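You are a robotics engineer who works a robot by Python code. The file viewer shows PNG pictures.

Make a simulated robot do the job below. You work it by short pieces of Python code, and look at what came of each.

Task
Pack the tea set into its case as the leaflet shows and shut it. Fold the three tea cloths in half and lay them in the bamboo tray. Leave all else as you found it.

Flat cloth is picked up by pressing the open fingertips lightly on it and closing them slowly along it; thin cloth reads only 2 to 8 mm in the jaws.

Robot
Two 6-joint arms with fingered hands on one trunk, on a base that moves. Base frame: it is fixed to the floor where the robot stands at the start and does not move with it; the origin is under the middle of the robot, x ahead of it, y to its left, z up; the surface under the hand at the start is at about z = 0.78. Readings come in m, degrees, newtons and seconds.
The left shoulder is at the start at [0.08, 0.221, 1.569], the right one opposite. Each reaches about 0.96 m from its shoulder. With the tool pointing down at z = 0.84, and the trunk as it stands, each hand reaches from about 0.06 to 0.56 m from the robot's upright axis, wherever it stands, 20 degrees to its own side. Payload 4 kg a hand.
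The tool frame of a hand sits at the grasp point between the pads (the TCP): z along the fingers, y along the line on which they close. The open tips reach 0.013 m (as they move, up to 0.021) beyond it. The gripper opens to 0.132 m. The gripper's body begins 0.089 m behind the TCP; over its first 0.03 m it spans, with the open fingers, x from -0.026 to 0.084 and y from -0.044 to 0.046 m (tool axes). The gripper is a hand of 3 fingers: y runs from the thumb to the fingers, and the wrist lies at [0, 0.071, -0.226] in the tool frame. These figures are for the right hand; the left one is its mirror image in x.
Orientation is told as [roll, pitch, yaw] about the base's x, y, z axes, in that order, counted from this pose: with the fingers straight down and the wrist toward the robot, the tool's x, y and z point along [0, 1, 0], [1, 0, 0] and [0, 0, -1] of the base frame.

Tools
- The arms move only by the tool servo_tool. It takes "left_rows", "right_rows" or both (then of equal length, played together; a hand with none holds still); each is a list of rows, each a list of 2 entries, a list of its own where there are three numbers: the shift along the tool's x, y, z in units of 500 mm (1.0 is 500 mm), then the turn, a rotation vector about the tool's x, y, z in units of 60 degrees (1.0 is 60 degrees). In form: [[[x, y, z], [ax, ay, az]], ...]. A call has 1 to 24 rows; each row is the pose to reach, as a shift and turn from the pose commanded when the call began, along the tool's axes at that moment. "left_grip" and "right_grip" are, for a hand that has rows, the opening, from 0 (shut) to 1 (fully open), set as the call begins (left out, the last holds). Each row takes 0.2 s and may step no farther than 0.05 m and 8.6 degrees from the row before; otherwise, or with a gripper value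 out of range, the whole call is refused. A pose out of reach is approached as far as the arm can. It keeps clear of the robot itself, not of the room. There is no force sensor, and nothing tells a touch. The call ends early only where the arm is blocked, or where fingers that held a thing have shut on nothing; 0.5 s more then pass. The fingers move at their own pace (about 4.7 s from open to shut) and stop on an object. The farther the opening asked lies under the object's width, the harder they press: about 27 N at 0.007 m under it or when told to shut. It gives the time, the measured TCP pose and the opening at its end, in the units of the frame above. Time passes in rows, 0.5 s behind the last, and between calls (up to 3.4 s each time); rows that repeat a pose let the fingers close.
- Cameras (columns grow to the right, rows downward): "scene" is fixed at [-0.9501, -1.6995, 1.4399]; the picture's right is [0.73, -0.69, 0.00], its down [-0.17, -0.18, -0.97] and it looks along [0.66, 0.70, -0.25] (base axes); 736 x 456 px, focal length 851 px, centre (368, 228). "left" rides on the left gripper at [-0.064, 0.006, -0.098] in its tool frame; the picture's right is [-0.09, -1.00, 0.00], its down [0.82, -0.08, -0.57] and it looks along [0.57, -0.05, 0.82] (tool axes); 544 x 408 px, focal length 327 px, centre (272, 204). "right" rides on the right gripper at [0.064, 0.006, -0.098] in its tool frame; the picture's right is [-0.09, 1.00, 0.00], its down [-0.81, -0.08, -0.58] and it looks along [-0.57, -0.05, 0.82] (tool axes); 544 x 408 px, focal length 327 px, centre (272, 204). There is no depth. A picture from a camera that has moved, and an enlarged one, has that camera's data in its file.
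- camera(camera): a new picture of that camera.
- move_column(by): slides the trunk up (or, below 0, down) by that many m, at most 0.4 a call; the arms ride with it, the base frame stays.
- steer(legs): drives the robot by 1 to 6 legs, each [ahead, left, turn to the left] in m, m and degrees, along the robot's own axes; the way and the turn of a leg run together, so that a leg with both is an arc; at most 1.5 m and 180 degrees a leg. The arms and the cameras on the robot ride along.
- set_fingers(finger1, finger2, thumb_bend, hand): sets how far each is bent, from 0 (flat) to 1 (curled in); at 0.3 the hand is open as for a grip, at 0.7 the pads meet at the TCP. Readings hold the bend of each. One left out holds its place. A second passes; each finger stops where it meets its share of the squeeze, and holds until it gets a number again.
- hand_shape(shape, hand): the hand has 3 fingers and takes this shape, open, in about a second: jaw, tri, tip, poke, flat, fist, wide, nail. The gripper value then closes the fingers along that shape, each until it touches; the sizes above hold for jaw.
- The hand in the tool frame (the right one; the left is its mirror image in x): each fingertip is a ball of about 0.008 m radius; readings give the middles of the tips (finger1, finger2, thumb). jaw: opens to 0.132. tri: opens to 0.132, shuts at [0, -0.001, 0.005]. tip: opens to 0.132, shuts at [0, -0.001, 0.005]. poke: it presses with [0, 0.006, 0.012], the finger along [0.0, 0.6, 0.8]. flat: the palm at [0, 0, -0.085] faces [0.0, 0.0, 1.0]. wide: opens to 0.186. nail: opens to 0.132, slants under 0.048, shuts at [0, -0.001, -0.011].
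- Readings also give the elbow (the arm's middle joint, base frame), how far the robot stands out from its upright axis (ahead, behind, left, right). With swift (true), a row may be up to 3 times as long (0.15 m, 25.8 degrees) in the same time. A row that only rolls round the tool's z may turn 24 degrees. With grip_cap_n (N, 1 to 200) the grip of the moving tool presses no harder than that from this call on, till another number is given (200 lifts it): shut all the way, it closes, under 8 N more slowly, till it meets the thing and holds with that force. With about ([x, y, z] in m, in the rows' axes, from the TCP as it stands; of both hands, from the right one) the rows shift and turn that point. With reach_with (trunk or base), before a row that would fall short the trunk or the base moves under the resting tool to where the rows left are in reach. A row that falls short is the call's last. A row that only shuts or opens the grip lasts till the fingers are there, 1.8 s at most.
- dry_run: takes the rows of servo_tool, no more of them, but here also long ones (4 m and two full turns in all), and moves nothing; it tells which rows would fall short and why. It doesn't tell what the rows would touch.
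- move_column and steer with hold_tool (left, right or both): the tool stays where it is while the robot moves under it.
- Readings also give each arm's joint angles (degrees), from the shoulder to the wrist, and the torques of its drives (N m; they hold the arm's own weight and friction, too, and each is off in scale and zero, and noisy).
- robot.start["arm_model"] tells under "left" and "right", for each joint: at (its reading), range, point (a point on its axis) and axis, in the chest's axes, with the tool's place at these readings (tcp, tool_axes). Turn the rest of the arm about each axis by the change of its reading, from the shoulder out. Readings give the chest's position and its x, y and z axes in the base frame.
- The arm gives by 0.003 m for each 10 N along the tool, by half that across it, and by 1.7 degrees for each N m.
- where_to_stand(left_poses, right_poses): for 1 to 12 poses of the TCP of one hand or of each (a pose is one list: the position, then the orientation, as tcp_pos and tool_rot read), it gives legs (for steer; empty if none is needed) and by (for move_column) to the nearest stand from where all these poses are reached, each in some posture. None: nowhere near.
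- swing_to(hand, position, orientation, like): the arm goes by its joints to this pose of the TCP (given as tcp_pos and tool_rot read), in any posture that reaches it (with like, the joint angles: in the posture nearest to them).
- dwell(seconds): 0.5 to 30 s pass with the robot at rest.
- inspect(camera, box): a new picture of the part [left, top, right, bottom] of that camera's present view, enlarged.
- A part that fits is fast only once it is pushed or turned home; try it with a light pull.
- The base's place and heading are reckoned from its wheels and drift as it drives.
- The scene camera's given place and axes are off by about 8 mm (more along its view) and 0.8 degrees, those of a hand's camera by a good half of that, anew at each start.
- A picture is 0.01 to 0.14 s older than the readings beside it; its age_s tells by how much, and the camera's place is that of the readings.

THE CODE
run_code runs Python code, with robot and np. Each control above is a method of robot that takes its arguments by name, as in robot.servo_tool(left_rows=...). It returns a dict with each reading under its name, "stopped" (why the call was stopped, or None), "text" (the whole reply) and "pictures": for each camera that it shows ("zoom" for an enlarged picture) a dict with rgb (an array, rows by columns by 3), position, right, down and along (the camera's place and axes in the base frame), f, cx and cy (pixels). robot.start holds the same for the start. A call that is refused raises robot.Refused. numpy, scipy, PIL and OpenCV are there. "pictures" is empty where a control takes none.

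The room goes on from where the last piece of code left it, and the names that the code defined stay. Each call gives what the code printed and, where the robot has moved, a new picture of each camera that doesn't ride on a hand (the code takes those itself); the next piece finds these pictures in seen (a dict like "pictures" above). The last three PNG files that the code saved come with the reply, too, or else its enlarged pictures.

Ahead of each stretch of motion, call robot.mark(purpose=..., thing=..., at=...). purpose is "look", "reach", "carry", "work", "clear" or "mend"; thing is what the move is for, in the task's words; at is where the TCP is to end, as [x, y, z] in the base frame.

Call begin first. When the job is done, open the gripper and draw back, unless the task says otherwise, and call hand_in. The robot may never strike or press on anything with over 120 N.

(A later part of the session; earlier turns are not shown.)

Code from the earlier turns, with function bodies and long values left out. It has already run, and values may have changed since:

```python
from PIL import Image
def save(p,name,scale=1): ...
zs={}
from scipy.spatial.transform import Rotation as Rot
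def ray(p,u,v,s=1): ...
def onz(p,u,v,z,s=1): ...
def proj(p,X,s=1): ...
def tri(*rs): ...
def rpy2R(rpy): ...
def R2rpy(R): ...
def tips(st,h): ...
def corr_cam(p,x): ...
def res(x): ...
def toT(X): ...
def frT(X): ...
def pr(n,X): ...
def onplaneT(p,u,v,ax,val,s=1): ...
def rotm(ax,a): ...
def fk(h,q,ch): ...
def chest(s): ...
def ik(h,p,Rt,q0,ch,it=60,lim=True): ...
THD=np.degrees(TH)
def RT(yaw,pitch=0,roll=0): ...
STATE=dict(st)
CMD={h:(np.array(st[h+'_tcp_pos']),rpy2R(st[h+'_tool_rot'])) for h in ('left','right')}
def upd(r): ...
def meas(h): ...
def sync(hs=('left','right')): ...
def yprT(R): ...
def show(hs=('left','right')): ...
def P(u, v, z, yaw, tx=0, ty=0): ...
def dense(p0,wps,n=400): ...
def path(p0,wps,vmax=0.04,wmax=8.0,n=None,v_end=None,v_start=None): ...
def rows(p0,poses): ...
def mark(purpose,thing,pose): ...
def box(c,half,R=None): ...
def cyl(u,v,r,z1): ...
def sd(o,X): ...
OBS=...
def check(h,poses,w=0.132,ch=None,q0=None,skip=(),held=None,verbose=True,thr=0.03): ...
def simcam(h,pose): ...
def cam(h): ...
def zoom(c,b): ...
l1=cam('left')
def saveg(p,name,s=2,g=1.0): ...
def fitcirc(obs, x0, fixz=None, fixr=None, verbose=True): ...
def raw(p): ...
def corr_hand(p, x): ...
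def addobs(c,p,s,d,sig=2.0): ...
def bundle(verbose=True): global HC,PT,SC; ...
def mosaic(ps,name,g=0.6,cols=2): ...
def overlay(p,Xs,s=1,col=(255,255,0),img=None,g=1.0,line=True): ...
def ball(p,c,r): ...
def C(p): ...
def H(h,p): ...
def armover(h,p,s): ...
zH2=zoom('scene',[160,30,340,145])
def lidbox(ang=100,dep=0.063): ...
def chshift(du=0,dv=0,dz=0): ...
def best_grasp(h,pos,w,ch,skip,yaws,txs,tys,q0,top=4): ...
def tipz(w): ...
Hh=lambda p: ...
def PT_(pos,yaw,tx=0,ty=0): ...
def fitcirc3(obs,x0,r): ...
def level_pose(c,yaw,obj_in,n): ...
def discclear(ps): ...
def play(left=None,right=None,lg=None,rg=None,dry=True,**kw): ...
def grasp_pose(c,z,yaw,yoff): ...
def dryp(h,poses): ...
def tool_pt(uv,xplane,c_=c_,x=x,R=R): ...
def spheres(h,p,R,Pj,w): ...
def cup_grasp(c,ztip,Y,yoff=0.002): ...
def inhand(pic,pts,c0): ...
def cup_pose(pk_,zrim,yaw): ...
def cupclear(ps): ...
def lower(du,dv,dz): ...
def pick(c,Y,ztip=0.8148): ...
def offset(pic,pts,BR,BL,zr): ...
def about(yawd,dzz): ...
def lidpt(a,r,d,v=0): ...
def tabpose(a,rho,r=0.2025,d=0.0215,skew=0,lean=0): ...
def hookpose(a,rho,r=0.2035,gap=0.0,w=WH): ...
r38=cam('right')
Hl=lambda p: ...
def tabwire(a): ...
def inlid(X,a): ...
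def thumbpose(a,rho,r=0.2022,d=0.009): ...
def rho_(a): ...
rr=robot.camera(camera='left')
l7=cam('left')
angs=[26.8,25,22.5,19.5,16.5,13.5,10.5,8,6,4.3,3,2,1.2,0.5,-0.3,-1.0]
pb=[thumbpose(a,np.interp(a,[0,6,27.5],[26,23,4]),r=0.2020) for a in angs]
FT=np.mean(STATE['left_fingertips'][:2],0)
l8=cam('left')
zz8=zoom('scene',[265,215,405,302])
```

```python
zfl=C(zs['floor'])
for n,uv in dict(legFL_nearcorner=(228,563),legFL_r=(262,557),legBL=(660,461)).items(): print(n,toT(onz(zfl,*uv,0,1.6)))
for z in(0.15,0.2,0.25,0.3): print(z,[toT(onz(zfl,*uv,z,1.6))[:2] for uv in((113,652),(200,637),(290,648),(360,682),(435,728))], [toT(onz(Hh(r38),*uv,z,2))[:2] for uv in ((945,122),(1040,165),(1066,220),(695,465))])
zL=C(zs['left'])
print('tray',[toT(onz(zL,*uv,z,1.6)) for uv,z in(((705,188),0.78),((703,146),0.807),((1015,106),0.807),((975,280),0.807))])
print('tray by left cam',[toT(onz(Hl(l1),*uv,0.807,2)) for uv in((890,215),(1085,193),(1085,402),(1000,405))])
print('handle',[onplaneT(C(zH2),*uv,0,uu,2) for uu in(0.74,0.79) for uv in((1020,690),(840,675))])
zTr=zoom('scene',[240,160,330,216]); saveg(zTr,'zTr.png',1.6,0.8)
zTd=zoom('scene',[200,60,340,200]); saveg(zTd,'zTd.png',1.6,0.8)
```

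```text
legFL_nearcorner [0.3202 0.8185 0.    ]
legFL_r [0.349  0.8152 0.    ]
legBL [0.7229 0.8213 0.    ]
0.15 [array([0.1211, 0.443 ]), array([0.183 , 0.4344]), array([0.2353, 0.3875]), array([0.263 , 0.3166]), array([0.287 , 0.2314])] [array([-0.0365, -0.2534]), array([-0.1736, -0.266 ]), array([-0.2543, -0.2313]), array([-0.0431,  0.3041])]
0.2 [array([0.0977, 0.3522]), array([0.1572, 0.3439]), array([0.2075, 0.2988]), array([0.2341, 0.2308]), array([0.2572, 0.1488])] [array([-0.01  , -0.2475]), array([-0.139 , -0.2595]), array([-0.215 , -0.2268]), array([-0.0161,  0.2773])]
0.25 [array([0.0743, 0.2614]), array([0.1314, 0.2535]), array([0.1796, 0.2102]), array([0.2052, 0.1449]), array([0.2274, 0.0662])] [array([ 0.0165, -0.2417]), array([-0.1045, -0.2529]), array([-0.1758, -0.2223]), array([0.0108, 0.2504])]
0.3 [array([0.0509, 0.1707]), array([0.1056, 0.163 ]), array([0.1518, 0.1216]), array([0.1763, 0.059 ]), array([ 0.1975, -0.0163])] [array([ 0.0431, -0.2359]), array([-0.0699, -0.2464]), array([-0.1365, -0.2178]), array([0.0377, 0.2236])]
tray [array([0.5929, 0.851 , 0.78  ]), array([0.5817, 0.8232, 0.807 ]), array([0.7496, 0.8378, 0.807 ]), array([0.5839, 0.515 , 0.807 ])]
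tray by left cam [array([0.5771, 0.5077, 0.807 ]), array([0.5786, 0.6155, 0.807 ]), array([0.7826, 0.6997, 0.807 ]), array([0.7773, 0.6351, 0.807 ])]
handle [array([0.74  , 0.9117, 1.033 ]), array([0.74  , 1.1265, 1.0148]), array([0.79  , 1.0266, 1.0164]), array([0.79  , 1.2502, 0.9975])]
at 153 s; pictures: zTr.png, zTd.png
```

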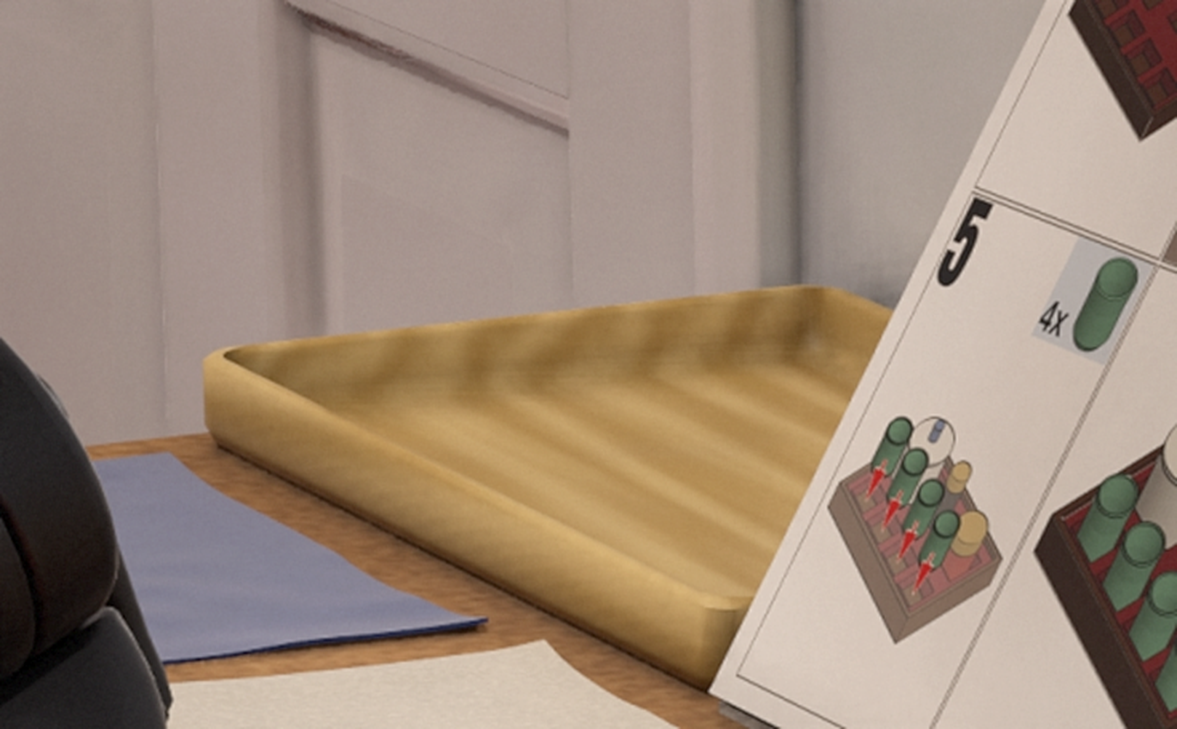

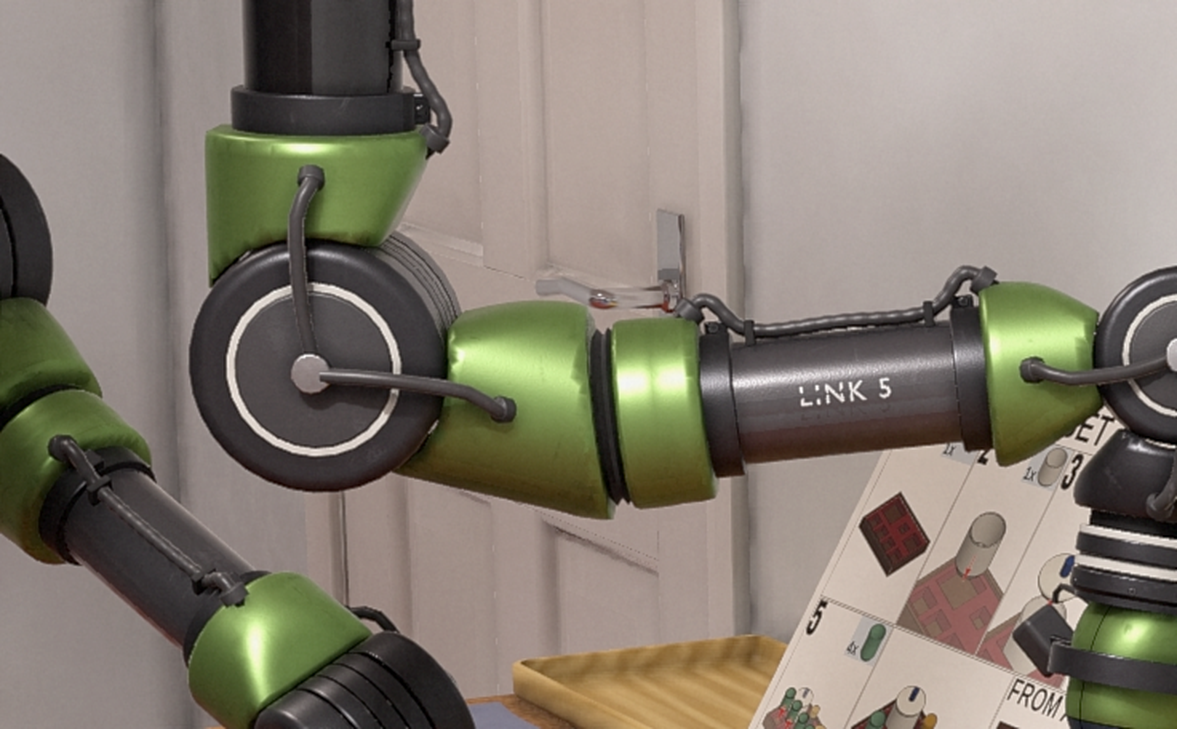

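```python
UM=0.447; VC=dict(grey=0.231,cream=0.481,blue=0.729); VT=0.685; HS=0.09
def chat(ub,vb,hd,z):
    Rz=Rot.from_euler('z',THD+hd,degrees=True).as_matrix(); return (frT([ub,vb,z]),Rz)
def pair(u,v,z,tx,hs=HS,lean=4):
    return dict(left=P(u,v+hs,z,0,tx,-lean),right=P(u,v-hs,z,0,tx,lean))
print(toT(pair(0,0,0,0)['left'][1][:,2]),toT(pair(0,0,0,0)['right'][1][:,2]))
keys=[pair(UM,VC[n],0.787,0) for n in VC]+[pair(UM+0.02,VC[n],0.94,-28) for n in VC]+[pair(0.745,VT,0.92,-32),pair(0.645,VT,0.80,-30)]
out=[]
for ub in(0.05,0.10,0.15,0.2):
  for vb in(0.44,0.50):
    for hd in(0,15):
      for z in(1.47,1.52,1.565):
        ch=chat(ub,vb,hd,z); worst=0;j6=0;j4=99;el=9
        for k in keys:
            for h in k:
                w=k[h][0]+k[h][1]@[0,0.071,-0.226]; sh=ch[0]+ch[1]@[0.076,0.221 if h=='left' else -0.221,0]; dv=ch[1].T@(w-sh); a=np.degrees(np.arctan2(dv[1],dv[0]))
                q,e=ik(h,*k[h],[a if h=='left' else -a,15,0,70,0,-95,0],ch,it=25); worst=max(worst,e); j6=min(j6,q[5]); j4=min(j4,q[3])
                E=ch[1].T@(fk(h,q,ch)[2][3]-ch[0]); el=min(el,np.hypot(max(E[0]+0.1,0),max(abs(E[1])-0.1,0)))
        out.append((round(worst,3),ub,vb,hd,z,round(j6),round(j4),round(el,3)))
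for o in sorted(out)[:25]: print(o)
```

```text
[-0.     -0.0698 -0.9976] [ 0.      0.0698 -0.9976]
(np.float64(0.0), 0.15, 0.44, 0, 1.52, -113, 32, np.float64(0.091))
(np.float64(0.0), 0.15, 0.44, 15, 1.52, -113, 37, np.float64(0.09))
(np.float64(0.0), 0.15, 0.5, 0, 1.52, -113, 39, np.float64(0.099))
(np.float64(0.0), 0.2, 0.44, 0, 1.52, -112, 45, np.float64(0.045))
(np.float64(0.0), 0.2, 0.44, 15, 1.52, -112, 51, np.float64(0.107))
(np.float64(0.0), 0.2, 0.44, 15, 1.565, -104, 27, np.float64(0.109))
(np.float64(0.0), 0.2, 0.5, 0, 1.52, -111, 50, np.float64(0.057))
(np.float64(0.0), 0.2, 0.5, 0, 1.565, -103, 25, np.float64(0.06))
(np.float64(0.0), 0.2, 0.5, 15, 1.52, -113, 30, np.float64(0.12))
(np.float64(0.003), 0.1, 0.5, 0, 1.52, -113, 14, np.float64(0.145))
(np.float64(0.005), 0.2, 0.44, 0, 1.565, -104, 7, np.float64(0.049))
(np.float64(0.01), 0.1, 0.44, 15, 1.52, -113, 2, np.float64(0.105))
(np.float64(0.014), 0.15, 0.5, 0, 1.565, -104, 3, np.float64(0.1))
(np.float64(0.014), 0.15, 0.5, 15, 1.52, -113, 2, np.float64(0.135))
(np.float64(0.016), 0.15, 0.44, 15, 1.565, -105, 2, np.float64(0.092))
(np.float64(0.018), 0.1, 0.44, 0, 1.52, -113, 2, np.float64(0.137))
(np.float64(0.022), 0.15, 0.44, 0, 1.565, -105, 2, np.float64(0.093))
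(np.float64(0.024), 0.2, 0.5, 15, 1.565, -105, 2, np.float64(0.121))
(np.float64(0.027), 0.05, 0.5, 0, 1.52, -114, 2, np.float64(0.19))
(np.float64(0.029), 0.2, 0.5, 0, 1.47, -115, 65, np.float64(0.06))
(np.float64(0.032), 0.2, 0.44, 0, 1.47, -115, 61, np.float64(0.047))
(np.float64(0.034), 0.1, 0.5, 0, 1.565, -105, 2, np.float64(0.145))
(np.float64(0.034), 0.2, 0.44, 15, 1.47, -115, 65, np.float64(0.107))
(np.float64(0.035), 0.05, 0.44, 15, 1.52, -113, 12, np.float64(0.143))
(np.float64(0.037), 0.1, 0.44, 15, 1.565, -106, 4, np.float64(0.106))
at 153 s; pictures: none, as the robot has not moved
```

```python
keys=[pair(UM,VC[n],0.787,0) for n in VC]+[pair(UM+0.012,VC[n],0.86,-14) for n in VC]+[pair(UM+0.05,VC[n],0.94,-24) for n in VC]+[pair(0.745,VT,0.92,-32),pair(0.645,VT,0.80,-30)]
def evalstand(ub,vb,hd,z,keys=keys):
    ch=chat(ub,vb,hd,z); worst=0;j6=0;j4=(99,);el=(9,)
    for i,k in enumerate(keys):
        for h in k:
            w=k[h][0]+k[h][1]@[0,0.071,-0.226]; sh=ch[0]+ch[1]@[0.076,0.221 if h=='left' else -0.221,0]; dv=ch[1].T@(w-sh); a=np.degrees(np.arctan2(dv[1],dv[0]))
            q,e=ik(h,*k[h],[a if h=='left' else -a,15,0,70,0,-95,0],ch,it=25,lim=False); worst=max(worst,e); j6=min(j6,q[5]); j4=min(j4,(round(q[3]),i,h[0]))
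            E=ch[1].T@(fk(h,q,ch)[2][3]-ch[0]); el=min(el,(round(float(np.hypot(max(E[0]+0.1,0),max(abs(E[1])-0.1,0))),3),i,h[0]))
    return round(worst,3),round(j6),j4,el
for ub in(0.12,0.14,0.16):
  for vb in(0.47,0.49):
    for hd in(0,6):
      for z in(1.525,1.545): print(ub,vb,hd,z,evalstand(ub,vb,hd,z))
```

```text
0.12 0.47 0 1.525 (np.float64(0.0), -116, (28, 10, 'r'), (0.171, 6, 'r'))
0.12 0.47 0 1.545 (np.float64(0.009), -113, (5, 10, 'r'), (0.171, 6, 'r'))
0.12 0.47 6 1.525 (np.float64(0.0), -117, (24, 0, 'l'), (0.155, 6, 'r'))
0.12 0.47 6 1.545 (np.float64(0.01), -113, (1, 0, 'l'), (0.154, 6, 'r'))
0.12 0.49 0 1.525 (np.float64(0.0), -116, (30, 0, 'l'), (0.172, 8, 'l'))
0.12 0.49 0 1.545 (np.float64(0.007), -113, (3, 0, 'l'), (0.171, 8, 'l'))
0.12 0.49 6 1.525 (np.float64(0.007), -117, (3, 0, 'l'), (0.165, 6, 'r'))
0.12 0.49 6 1.545 (np.float64(0.019), -113, (0, 0, 'l'), (0.164, 6, 'r'))
0.14 0.47 0 1.525 (np.float64(0.0), -116, (38, 10, 'r'), (0.153, 6, 'r'))
0.14 0.47 0 1.545 (np.float64(0.0), -112, (23, 10, 'r'), (0.152, 6, 'r'))
0.14 0.47 6 1.525 (np.float64(0.0), -116, (34, 0, 'l'), (0.137, 6, 'r'))
0.14 0.47 6 1.545 (np.float64(0.001), -113, (12, 0, 'l'), (0.136, 6, 'r'))
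0.14 0.49 0 1.525 (np.float64(0.0), -116, (37, 0, 'l'), (0.154, 8, 'l'))
0.14 0.49 0 1.545 (np.float64(0.0), -112, (21, 0, 'l'), (0.153, 8, 'l'))
0.14 0.49 6 1.525 (np.float64(0.0), -116, (23, 0, 'l'), (0.148, 6, 'r'))
0.14 0.49 6 1.545 (np.float64(0.012), -113, (2, 0, 'l'), (0.148, 6, 'r'))
0.16 0.47 0 1.525 (np.float64(0.0), -115, (44, 2, 'r'), (0.135, 6, 'r'))
0.16 0.47 0 1.545 (np.float64(0.0), -112, (34, 2, 'r'), (0.135, 6, 'r'))
0.16 0.47 6 1.525 (np.float64(0.0), -116, (41, 0, 'l'), (0.12, 6, 'r'))
0.16 0.47 6 1.545 (np.float64(0.0), -113, (29, 0, 'l'), (0.12, 6, 'r'))
0.16 0.49 0 1.525 (np.float64(0.0), -115, (43, 0, 'l'), (0.136, 8, 'l'))
0.16 0.49 0 1.545 (np.float64(0.0), -112, (32, 0, 'l'), (0.135, 8, 'l'))
0.16 0.49 6 1.525 (np.float64(0.0), -116, (33, 0, 'l'), (0.133, 6, 'r'))
0.16 0.49 6 1.545 (np.float64(0.003), -113, (15, 0, 'l'), (0.132, 6, 'r'))
at 153 s; pictures: none, as the robot has not moved
```

```python
for n in('lid','catch','pot','knob','red','black','k1','k2','k3','k4'): OBS.pop(n,None)
OBS['case']=box([0.447,-0.0675,0.83],[0.0965,0.139,0.05]); OBS['tab']=box([0.343,-0.066,0.832],[0.009,0.025,0.004])
UB,VB=0.165,0.48
def relpose(pose):
    # pose (as it is to be after the drive) expressed for the present stand
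    Rz=Rot.from_euler('z',-THD,degrees=True).as_matrix(); b0=np.array([-0.0027,0.0023,0]); 
    return (b0+Rz@(pose[0]-frT([UB,VB,0])),Rz@pose[1])
hv=pair(UM+0.05,VC['blue']-0.03,0.93,-24,hs=0.115)
tl_,tr_=relpose(hv['left']),relpose(hv['right']); print(toT(tl_[0]),toT(tr_[0]))
sync(); p,R=CMD['left']
pl=path(CMD['left'],[(p+frT([-0.022,0,0.0003]),R),(p+frT([-0.046,0.004,0.003]),R),P(0.283,0.04,0.872,4,-55,-1),P(0.27,0.22,0.92,10,-35,-3),tl_],vmax=0.042,v_start=0.006)
prr=path(CMD['right'],[P(0.42,-0.25,0.955,15,-30,0),P(0.34,-0.02,0.955,15,-28,2),tr_],vmax=0.04)
N=max(len(pl),len(prr)+3); prr=[CMD['right']]*2+path(CMD['right'],[P(0.42,-0.25,0.955,15,-30,0),P(0.34,-0.02,0.955,15,-28,2),tr_],vmax=0.04,n=N-2); pl+=[pl[-1]]*(N-len(pl))
check('left',pl[3:],w=0.08); check('right',prr,w=0.058)
def mutual(pl,prr,w=0.06):
    ch=chest(STATE); ql=np.array(STATE['left_joint angles']); qr=np.array(STATE['right_joint angles']); best=(9,)
    for i,(a,b) in enumerate(zip(pl,prr)):
        ql,_=ik('left',*a,ql,ch); qr,_=ik('right',*b,qr,ch)
        A=spheres('left',*a,fk('left',ql,ch)[2],w); B=spheres('right',*b,fk('right',qr,ch)[2],w)
        D=np.linalg.norm(np.array([s[1] for s in A])[:,None]-np.array([s[1] for s in B])[None],axis=2)-np.array([s[2] for s in A])[:,None]-np.array([s[2] for s in B])[None]
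        j=np.unravel_index(D.argmin(),D.shape); best=min(best,(round(float(D.min()),3),i,A[j[0]][0],B[j[1]][0]))
    print('arm to arm',best)
mutual(pl,prr); print(N,robot.dry_run(left_rows=rows(CMD['left'],pl),right_rows=rows(CMD['right'],prr))['text'])
```

```text
[0.2313 0.4099 0.93  ] [0.2907 0.1877 0.93  ]
left 16 rows, ik err 0.0001 qmin [ -82.  -31.    0.   81.  -20. -108.  -33.] qmax [ 30. -11.   0. 116.   4. -64.  76.] qend [  30.  -19.    0.  111.   -5. -108.  -33.] 
   {'table': (0.0284, 'thumb', 0), 'case': (0.0286, 'finger', 0)}
right 19 rows, ik err 0.0 qmin [ -54.  -28.    0.   94.   -9. -105.  -44.] qmax [  42.    0.    0.  121.   15. -100.   55.] qend [ -54.    0.    0.   94.   15. -100.   55.] 
   {}
arm to arm (0.07, 18, 'cam', 'cam')
19 right hand would fall short: row 7, 8, 9, 10, 11, 12, 13, 14, 15, 16, 17, 18, 19 (row 7: the arm would meet the robot's body; short by 0.011 m and 0.0 degrees; another posture of the arm reaches the last pose; with reach_with the robot looks for a place from which the rows are in reach)
left fingertips at the last pose, as now bent (base frame): [[0.396, 0.326, 0.953], [0.396, 0.35, 0.951], [0.323, 0.337, 0.921]]
right fingertips at the last pose, as now bent (base frame): [[0.365, 0.118, 0.943], [0.365, 0.094, 0.941], [0.296, 0.107, 0.912]]
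at 153 s; pictures: scene
```

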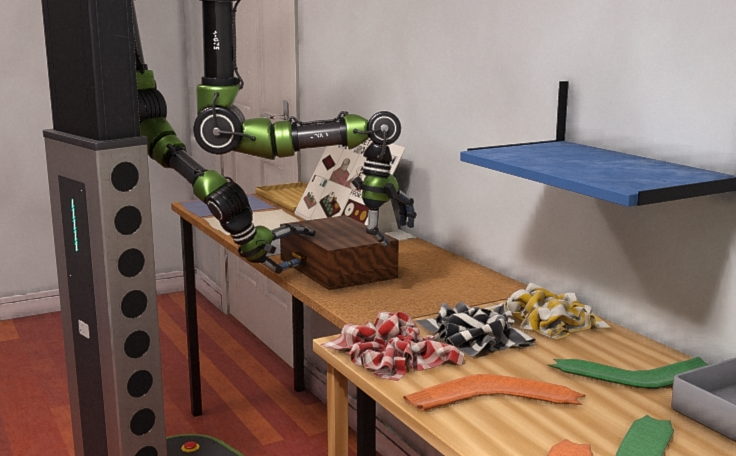

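```python
prr=[CMD['right']]*2+path(CMD['right'],[P(0.475,-0.23,0.95,15,-26,0),P(0.41,0.0,0.95,15,-25,2),tr_],vmax=0.04,n=N-2)
N=max(len(pl),len(prr)); pl+=[pl[-1]]*(N-len(pl))
check('right',prr,w=0.058); mutual(pl,prr)
mark('clear','tea case (both hands draw back and line up for the tea cloths)',tl_)
r=play(left=pl,right=prr); show()
zz8=zoom('scene',[265,205,415,298]); saveg(zz8,'zz8.png',1.6,0.6)
```

```text
right 19 rows, ik err 0.0 qmin [ -54.  -13.    0.   94.   -9. -112.  -44.] qmax [  42.    0.    0.  110.   15. -100.   55.] qend [ -54.    0.    0.   94.   15. -100.   55.] 
   {}
arm to arm (0.07, 18, 'cam', 'cam')
left T [0.2321 0.4112 0.9285] ypr [ 15.9 -24.1  -4.3] w 0.0644 q [30.8, -18.8, 0.0, 111.3, -5.3, -107.9, -33.2] cmd-meas mm [-0.8 -1.3  1.5]
right T [0.2906 0.1883 0.9315] ypr [ 13.8 -24.2   4.4] w 0.058 q [-54.6, -0.2, 0.0, 94.5, 15.2, -100.1, 55.4] cmd-meas mm [ 0.  -0.5 -1.5]
t 158.1 stopped None chest [0.0015, 0.001, 1.5537]
at 158 s; pictures: scene, zz8.png
```

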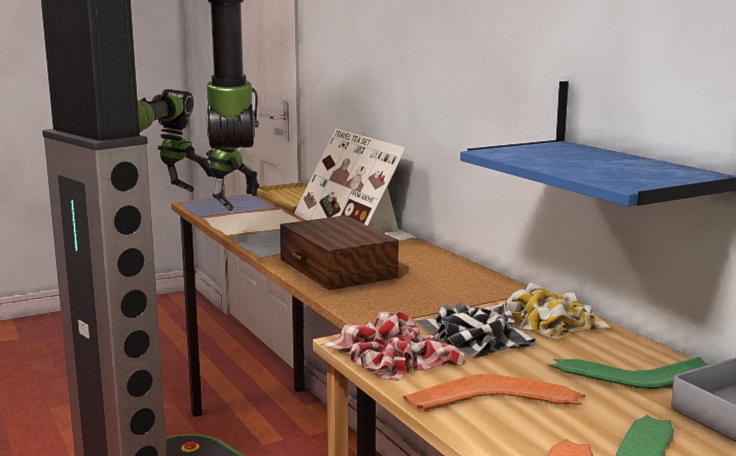

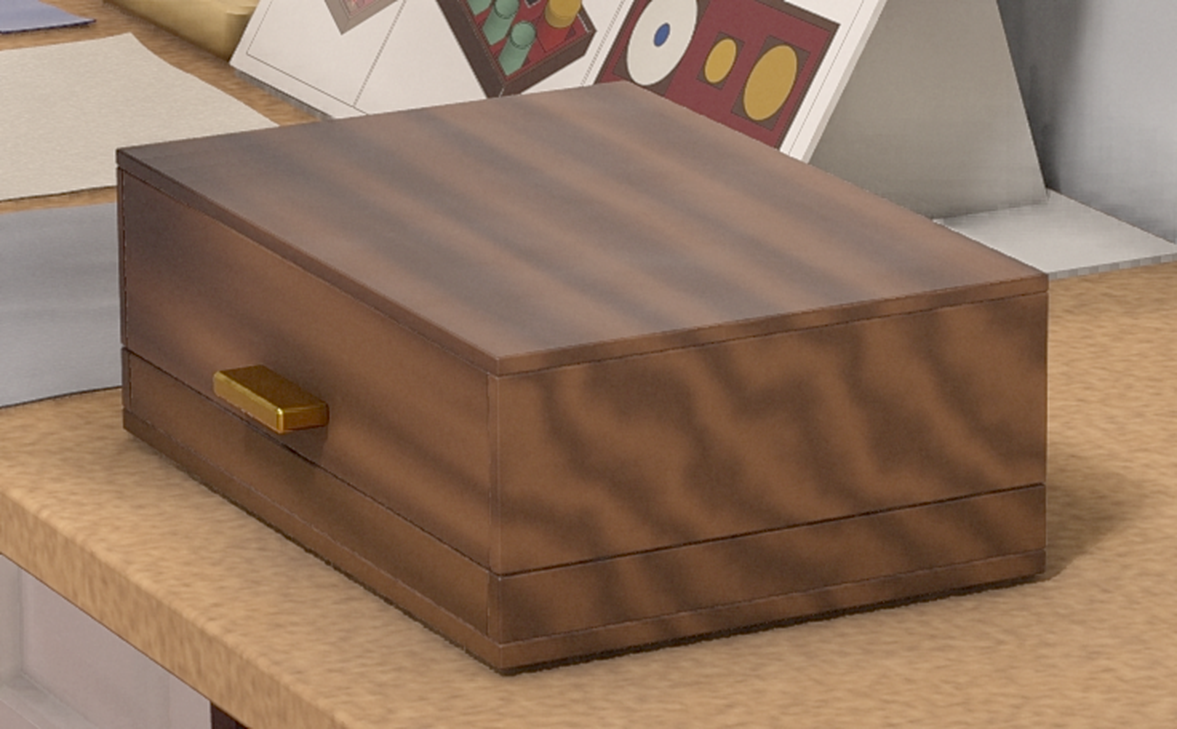

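```python
zCl=zoom('scene',[165,178,315,271]); saveg(zCl,'zCl.png',2,0.9)
l9=cam('left'); r39=cam('right')
b=np.array(STATE['robot x, y, heading']); th=np.radians(THD-b[2])
d=Rot.from_euler('z',-b[2],degrees=True).apply(frT([UB,VB,0])-[b[0],b[1],0])
v=Rot.from_euler('z',-th/2).apply(d)/(np.sin(th/2)/(th/2)); print(d,v,np.degrees(th))
mark('reach','blue tea cloth',pair(UM,VC['blue'],0.787,0)['left'])
r=upd(robot.steer(legs=[[float(v[0]),float(v[1]),float(np.degrees(th))]])); sync(); show(); print(STATE['robot x, y, heading'],toT(np.r_[STATE['robot x, y, heading'][:2],0]), r['stopped'])
l10=cam('left'); r40=cam('right'); saveg(l10,'l10.png',2,0.9); saveg(r40,'r40.png',2,0.9)
```

```text
[0.2853 0.4193 0.    ] [0.2293 0.454  0.    ] -14.868619070538388
left T [0.5036 0.8105 0.9279] ypr [  0.7 -24.   -4.5] w 0.0644 q [30.6, -19.0, 0.0, 111.6, -5.2, -108.0, -33.0] cmd-meas mm [0. 0. 0.]
right T [0.5013 0.5796 0.9304] ypr [ -1.4 -24.1   4.2] w 0.058 q [-54.5, -0.5, 0.0, 94.7, 15.2, -100.1, 55.3] cmd-meas mm [0. 0. 0.]
t 160.9 stopped None chest [0.2925, 0.4174, 1.5537]
[0.2825, 0.4115, -15.5] [0.1666 0.4705 0.    ] None
at 161 s; pictures: scene, zCl.png, l10.png, r40.png
```

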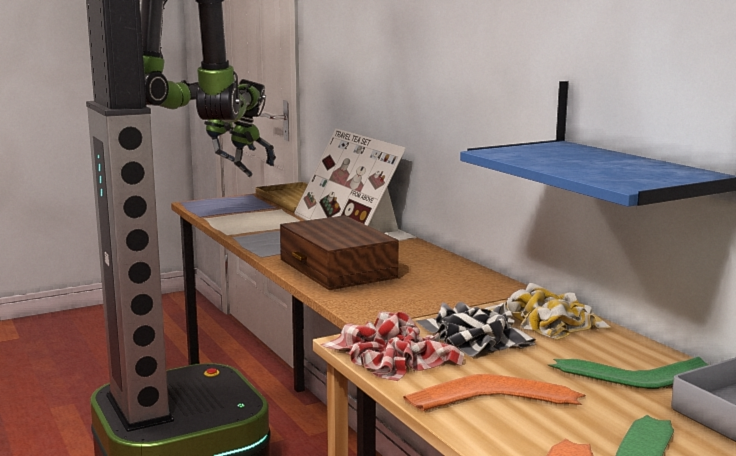

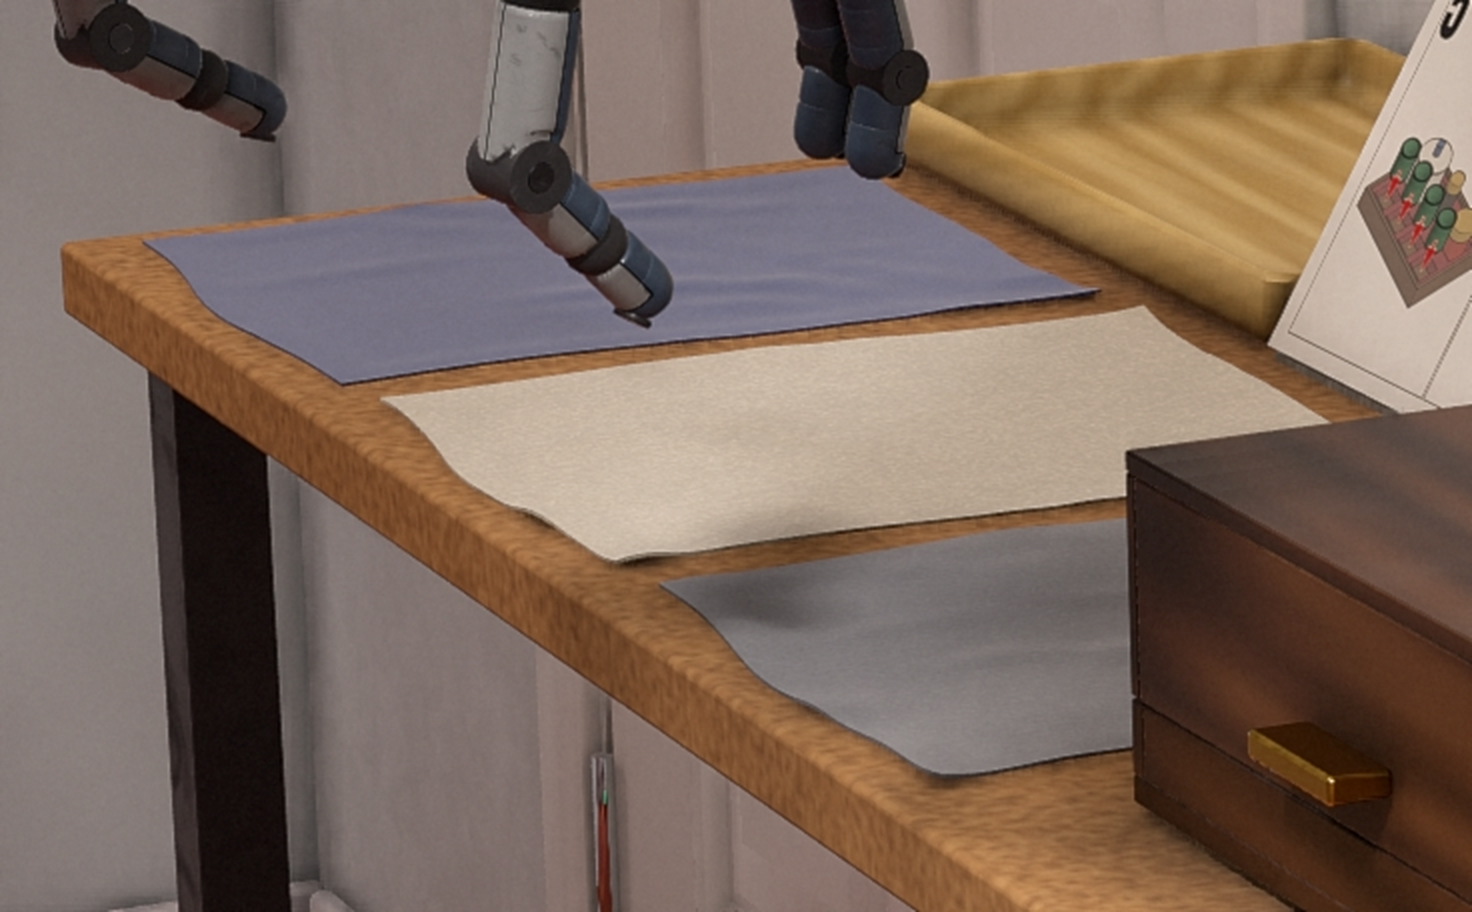

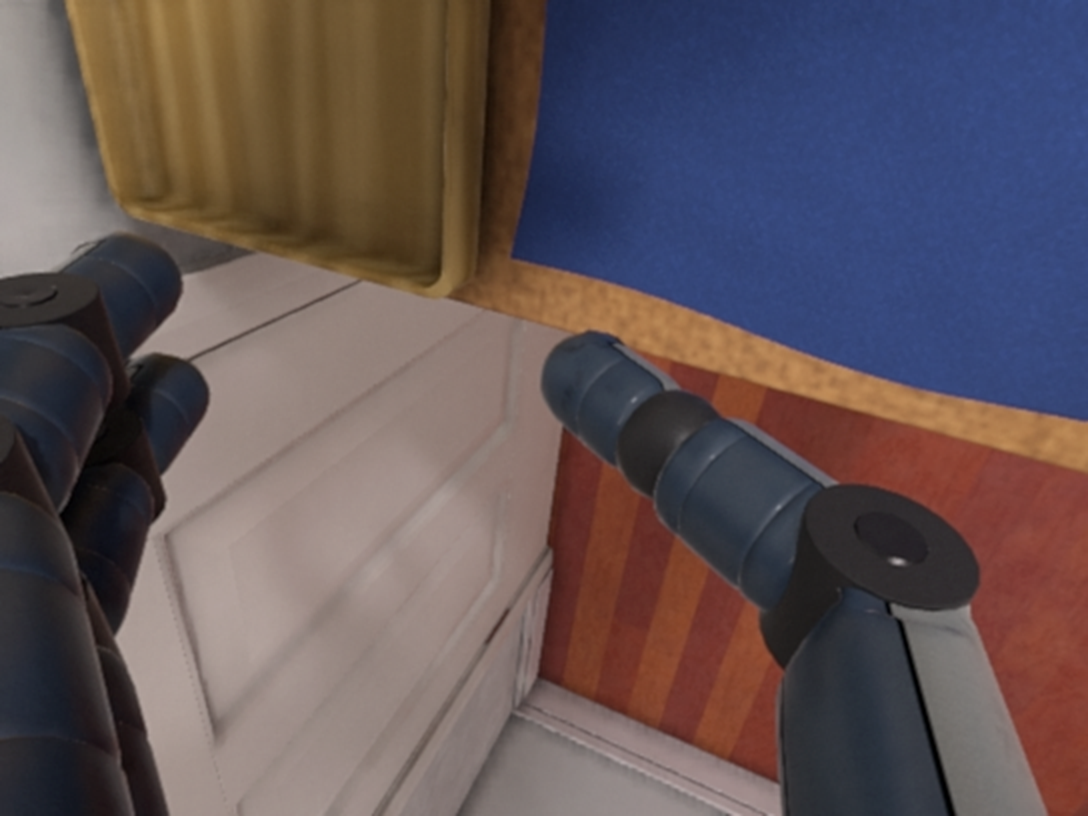

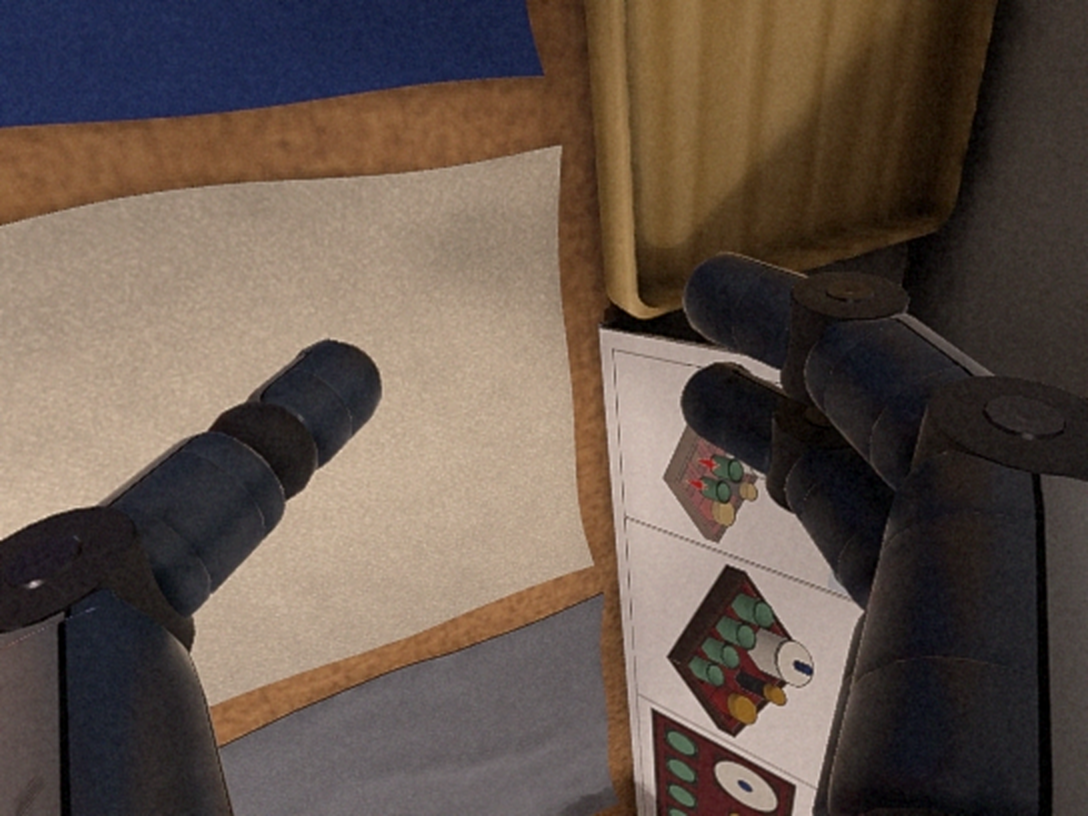

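```python
ZC=0.7815
for n,(p_,uv) in dict(bFR=(Hh(r40),(544,75)),cFL=(Hh(r40),(562,145)),cFR=(Hh(r40),(594,567)),bFL=(Hl(l10),(511,258))).items():
    print(n,toT(onz(p_,*uv,ZC,2)), toT(PT[n]) if n in PT else '')
for n,uv in dict(bNL=(143,241),bNR=(342,382),bFR=(1100,290),cNL=(381,398),cFL=(1143,306),cNR=(615,559),gNL=(658,584),gNR=(935,774)).items(): print(n,toT(onz(C(zCl),*uv,ZC,2)))
print('bFL',toT(onz(C(zs['left']),685,197,ZC,1.6)))
zFt=zoom('scene',[200,130,290,186]); 
Image.fromarray(overlay(zFt,[ball(zFt,c,0.0085) for h in('left','right') for c in tips(STATE,h)],1.6,g=0.6)).save('zFt.png')
saveg(l9,'l9.png',2,0.9); saveg(r39,'r39.png',2,0.9)
```

```text
bFR [0.5753 0.6174 0.7815] [0.5743 0.6152 0.7819]
cFL [0.5798 0.592  0.7815] [0.578  0.5905 0.7816]
cFR [0.5745 0.3646 0.7815] [0.5752 0.3648 0.7812]
bFL [0.5773 0.8411 0.7815] 
bNL [0.3139 0.8345 0.7815]
bNR [0.3116 0.614  0.7815]
bFR [0.5736 0.6157 0.7815]
cNL [0.3159 0.5883 0.7815]
cFL [0.5773 0.5882 0.7815]
cNR [0.3151 0.3718 0.7815]
gNL [0.3167 0.34   0.7815]
gNR [0.316  0.1247 0.7815]
bFL [0.5749 0.831  0.7815]
at 161 s; pictures: zFt.png, l9.png, r39.png
```

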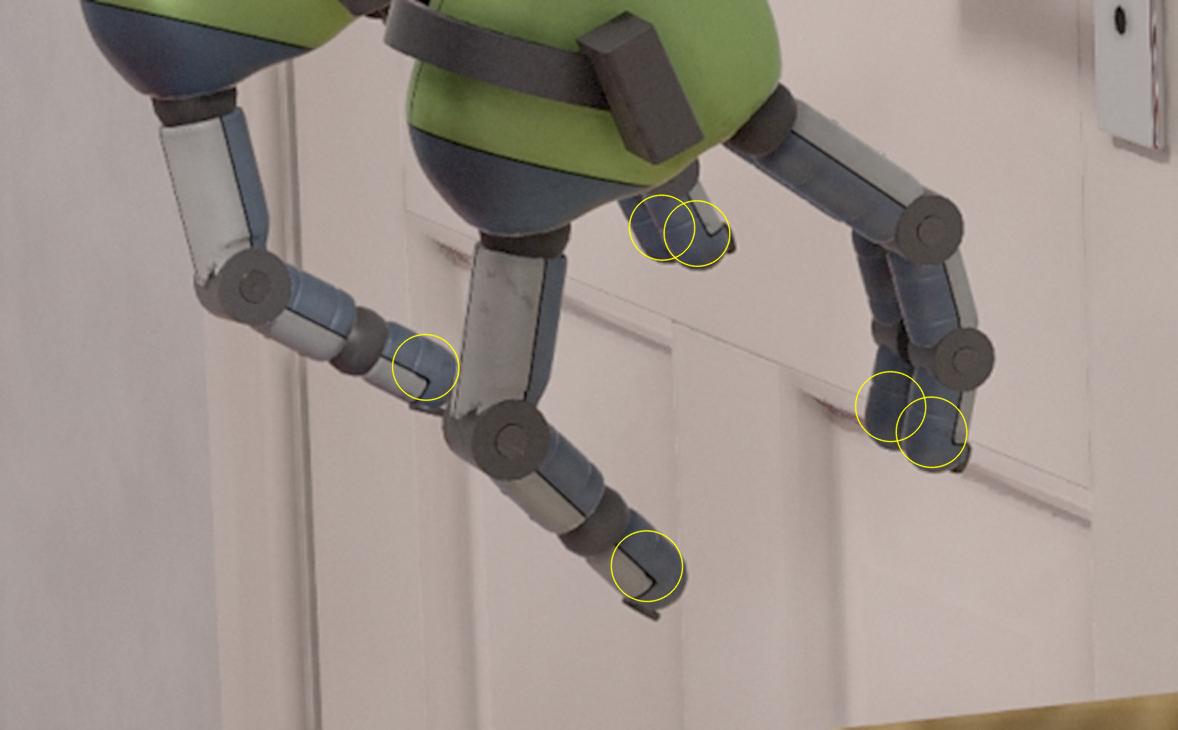

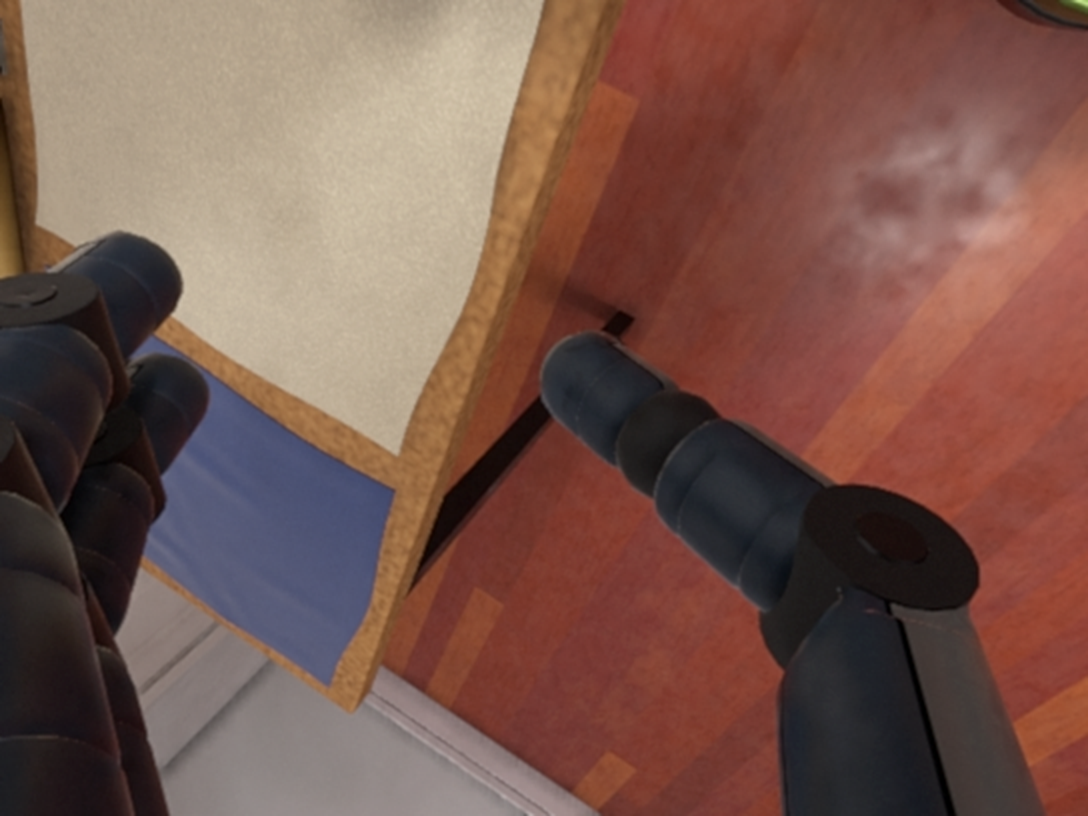

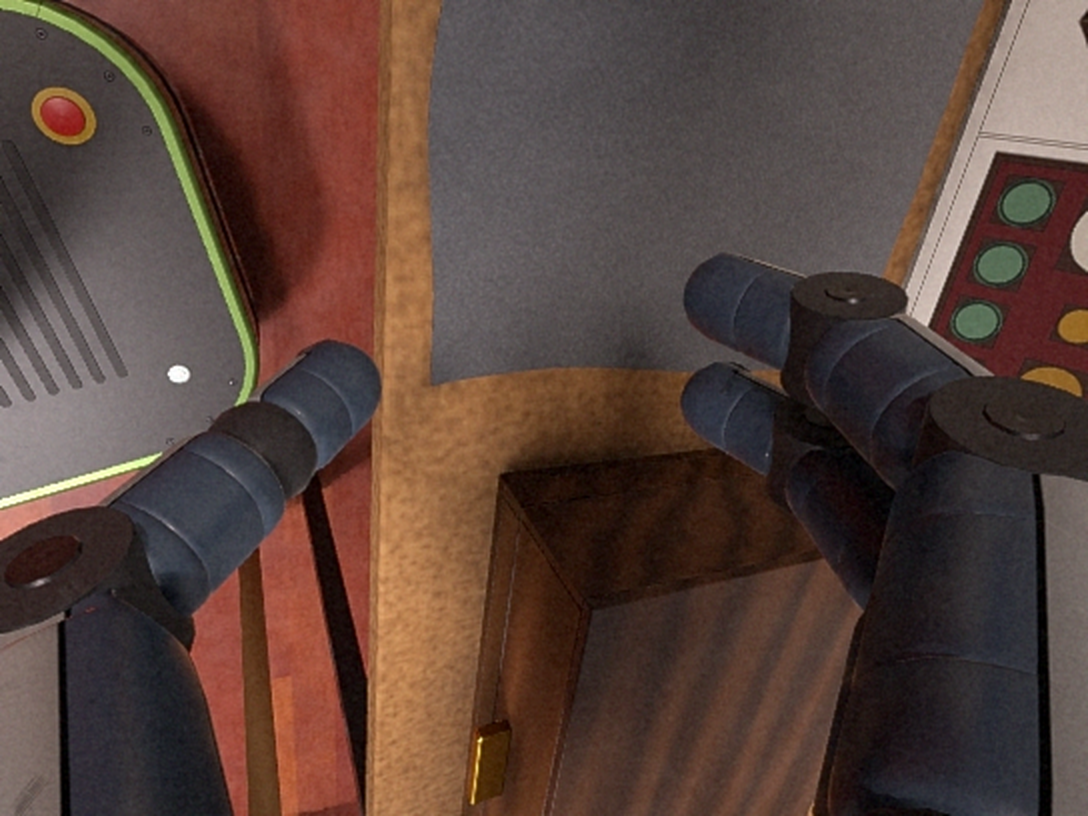

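```python
print(OBS.keys() if hasattr(OBS,'keys') else len(OBS))
show(['left','right'])
```

```text
dict_keys(['wall', 'table', 'shelf', 'bracket', 'case', 'leaf', 'tab'])
left T [0.5036 0.8105 0.9279] ypr [  0.7 -24.   -4.5] w 0.0644 q [30.6, -19.0, 0.0, 111.6, -5.2, -108.0, -33.0] cmd-meas mm [0. 0. 0.]
right T [0.5013 0.5796 0.9304] ypr [ -1.4 -24.1   4.2] w 0.058 q [-54.5, -0.5, 0.0, 94.7, 15.2, -100.1, 55.3] cmd-meas mm [0. 0. 0.]
t 160.9 stopped None chest [0.2925, 0.4174, 1.5537]
at 161 s; pictures: none, as the robot has not moved
```

```python
pl=cam('left'); pr_=cam('right'); ps=zoom('scene',[150,140,350,290])
saveg(pl,'l20.png',2,1.0); saveg(pr_,'r50.png',2,1.0); saveg(ps,'s50.png',1,1.0)
print(STATE.keys())
print(OBS)
```

```text
dict_keys(['stopped', 'text', 't', 'left_tcp_pos', 'left_tool_rot', 'left_width', 'left_shape', 'left_bend', 'left_fingertips', 'left_joint angles', 'left_joint torques', 'left_elbow', 'right_tcp_pos', 'right_tool_rot', 'right_width', 'right_shape', 'right_bend', 'right_fingertips', 'right_joint angles', 'right_joint torques', 'right_elbow', 'trunk travel left (down, up)', 'robot x, y, heading', 'stands out', 'chest position', 'chest axes', 'pictures', 'arm_model', "left joints allow a turn about the tool's z of", "right joints allow a turn about the tool's z of", 'right hand out of reach, approached as far as the arm can'])
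{'wall': ('box', array([0.89, 0.  , 1.2 ]), array([0.1, 2. , 1.2]), array([[1., 0., 0.],
       [0., 1., 0.],
       [0., 0., 1.]])), 'table': ('box', array([0.54, 0.21, 0.76]), array([0.25 , 0.65 , 0.019]), array([[1., 0., 0.],
       [0., 1., 0.],
       [0., 0., 1.]])), 'shelf': ('box', array([ 0.652, -0.72 ,  1.132]), array([0.14 , 0.236, 0.012]), array([[1., 0., 0.],
       [0., 1., 0.],
       [0., 0., 1.]])), 'bracket': ('box', array([ 0.785, -0.485,  1.2  ]), array([0.01 , 0.012, 0.08 ]), array([[1., 0., 0.],
       [0., 1., 0.],
       [0., 0., 1.]])), 'case': ('box', array([ 0.447 , -0.0675,  0.83  ]), array([0.0965, 0.139 , 0.05  ]), array([[1., 0., 0.],
       [0., 1., 0.],
       [0., 0., 1.]])), 'leaf': ('box', array([0.663 , 0.3   , 0.9139]), array([0.003, 0.212, 0.151]), array([[ 0.866,  0.   ,  0.5  ],
       [ 0.   ,  1.   ,  0.   ],
       [-0.5  ,  0.   ,  0.866]])), 'tab': ('box', array([ 0.343, -0.066,  0.832]), array([0.009, 0.025, 0.004]), array([[1., 0., 0.],
       [0., 1., 0.],
       [0., 0., 1.]]))}
at 161 s; pictures: l20.png, r50.png, s50.png
```

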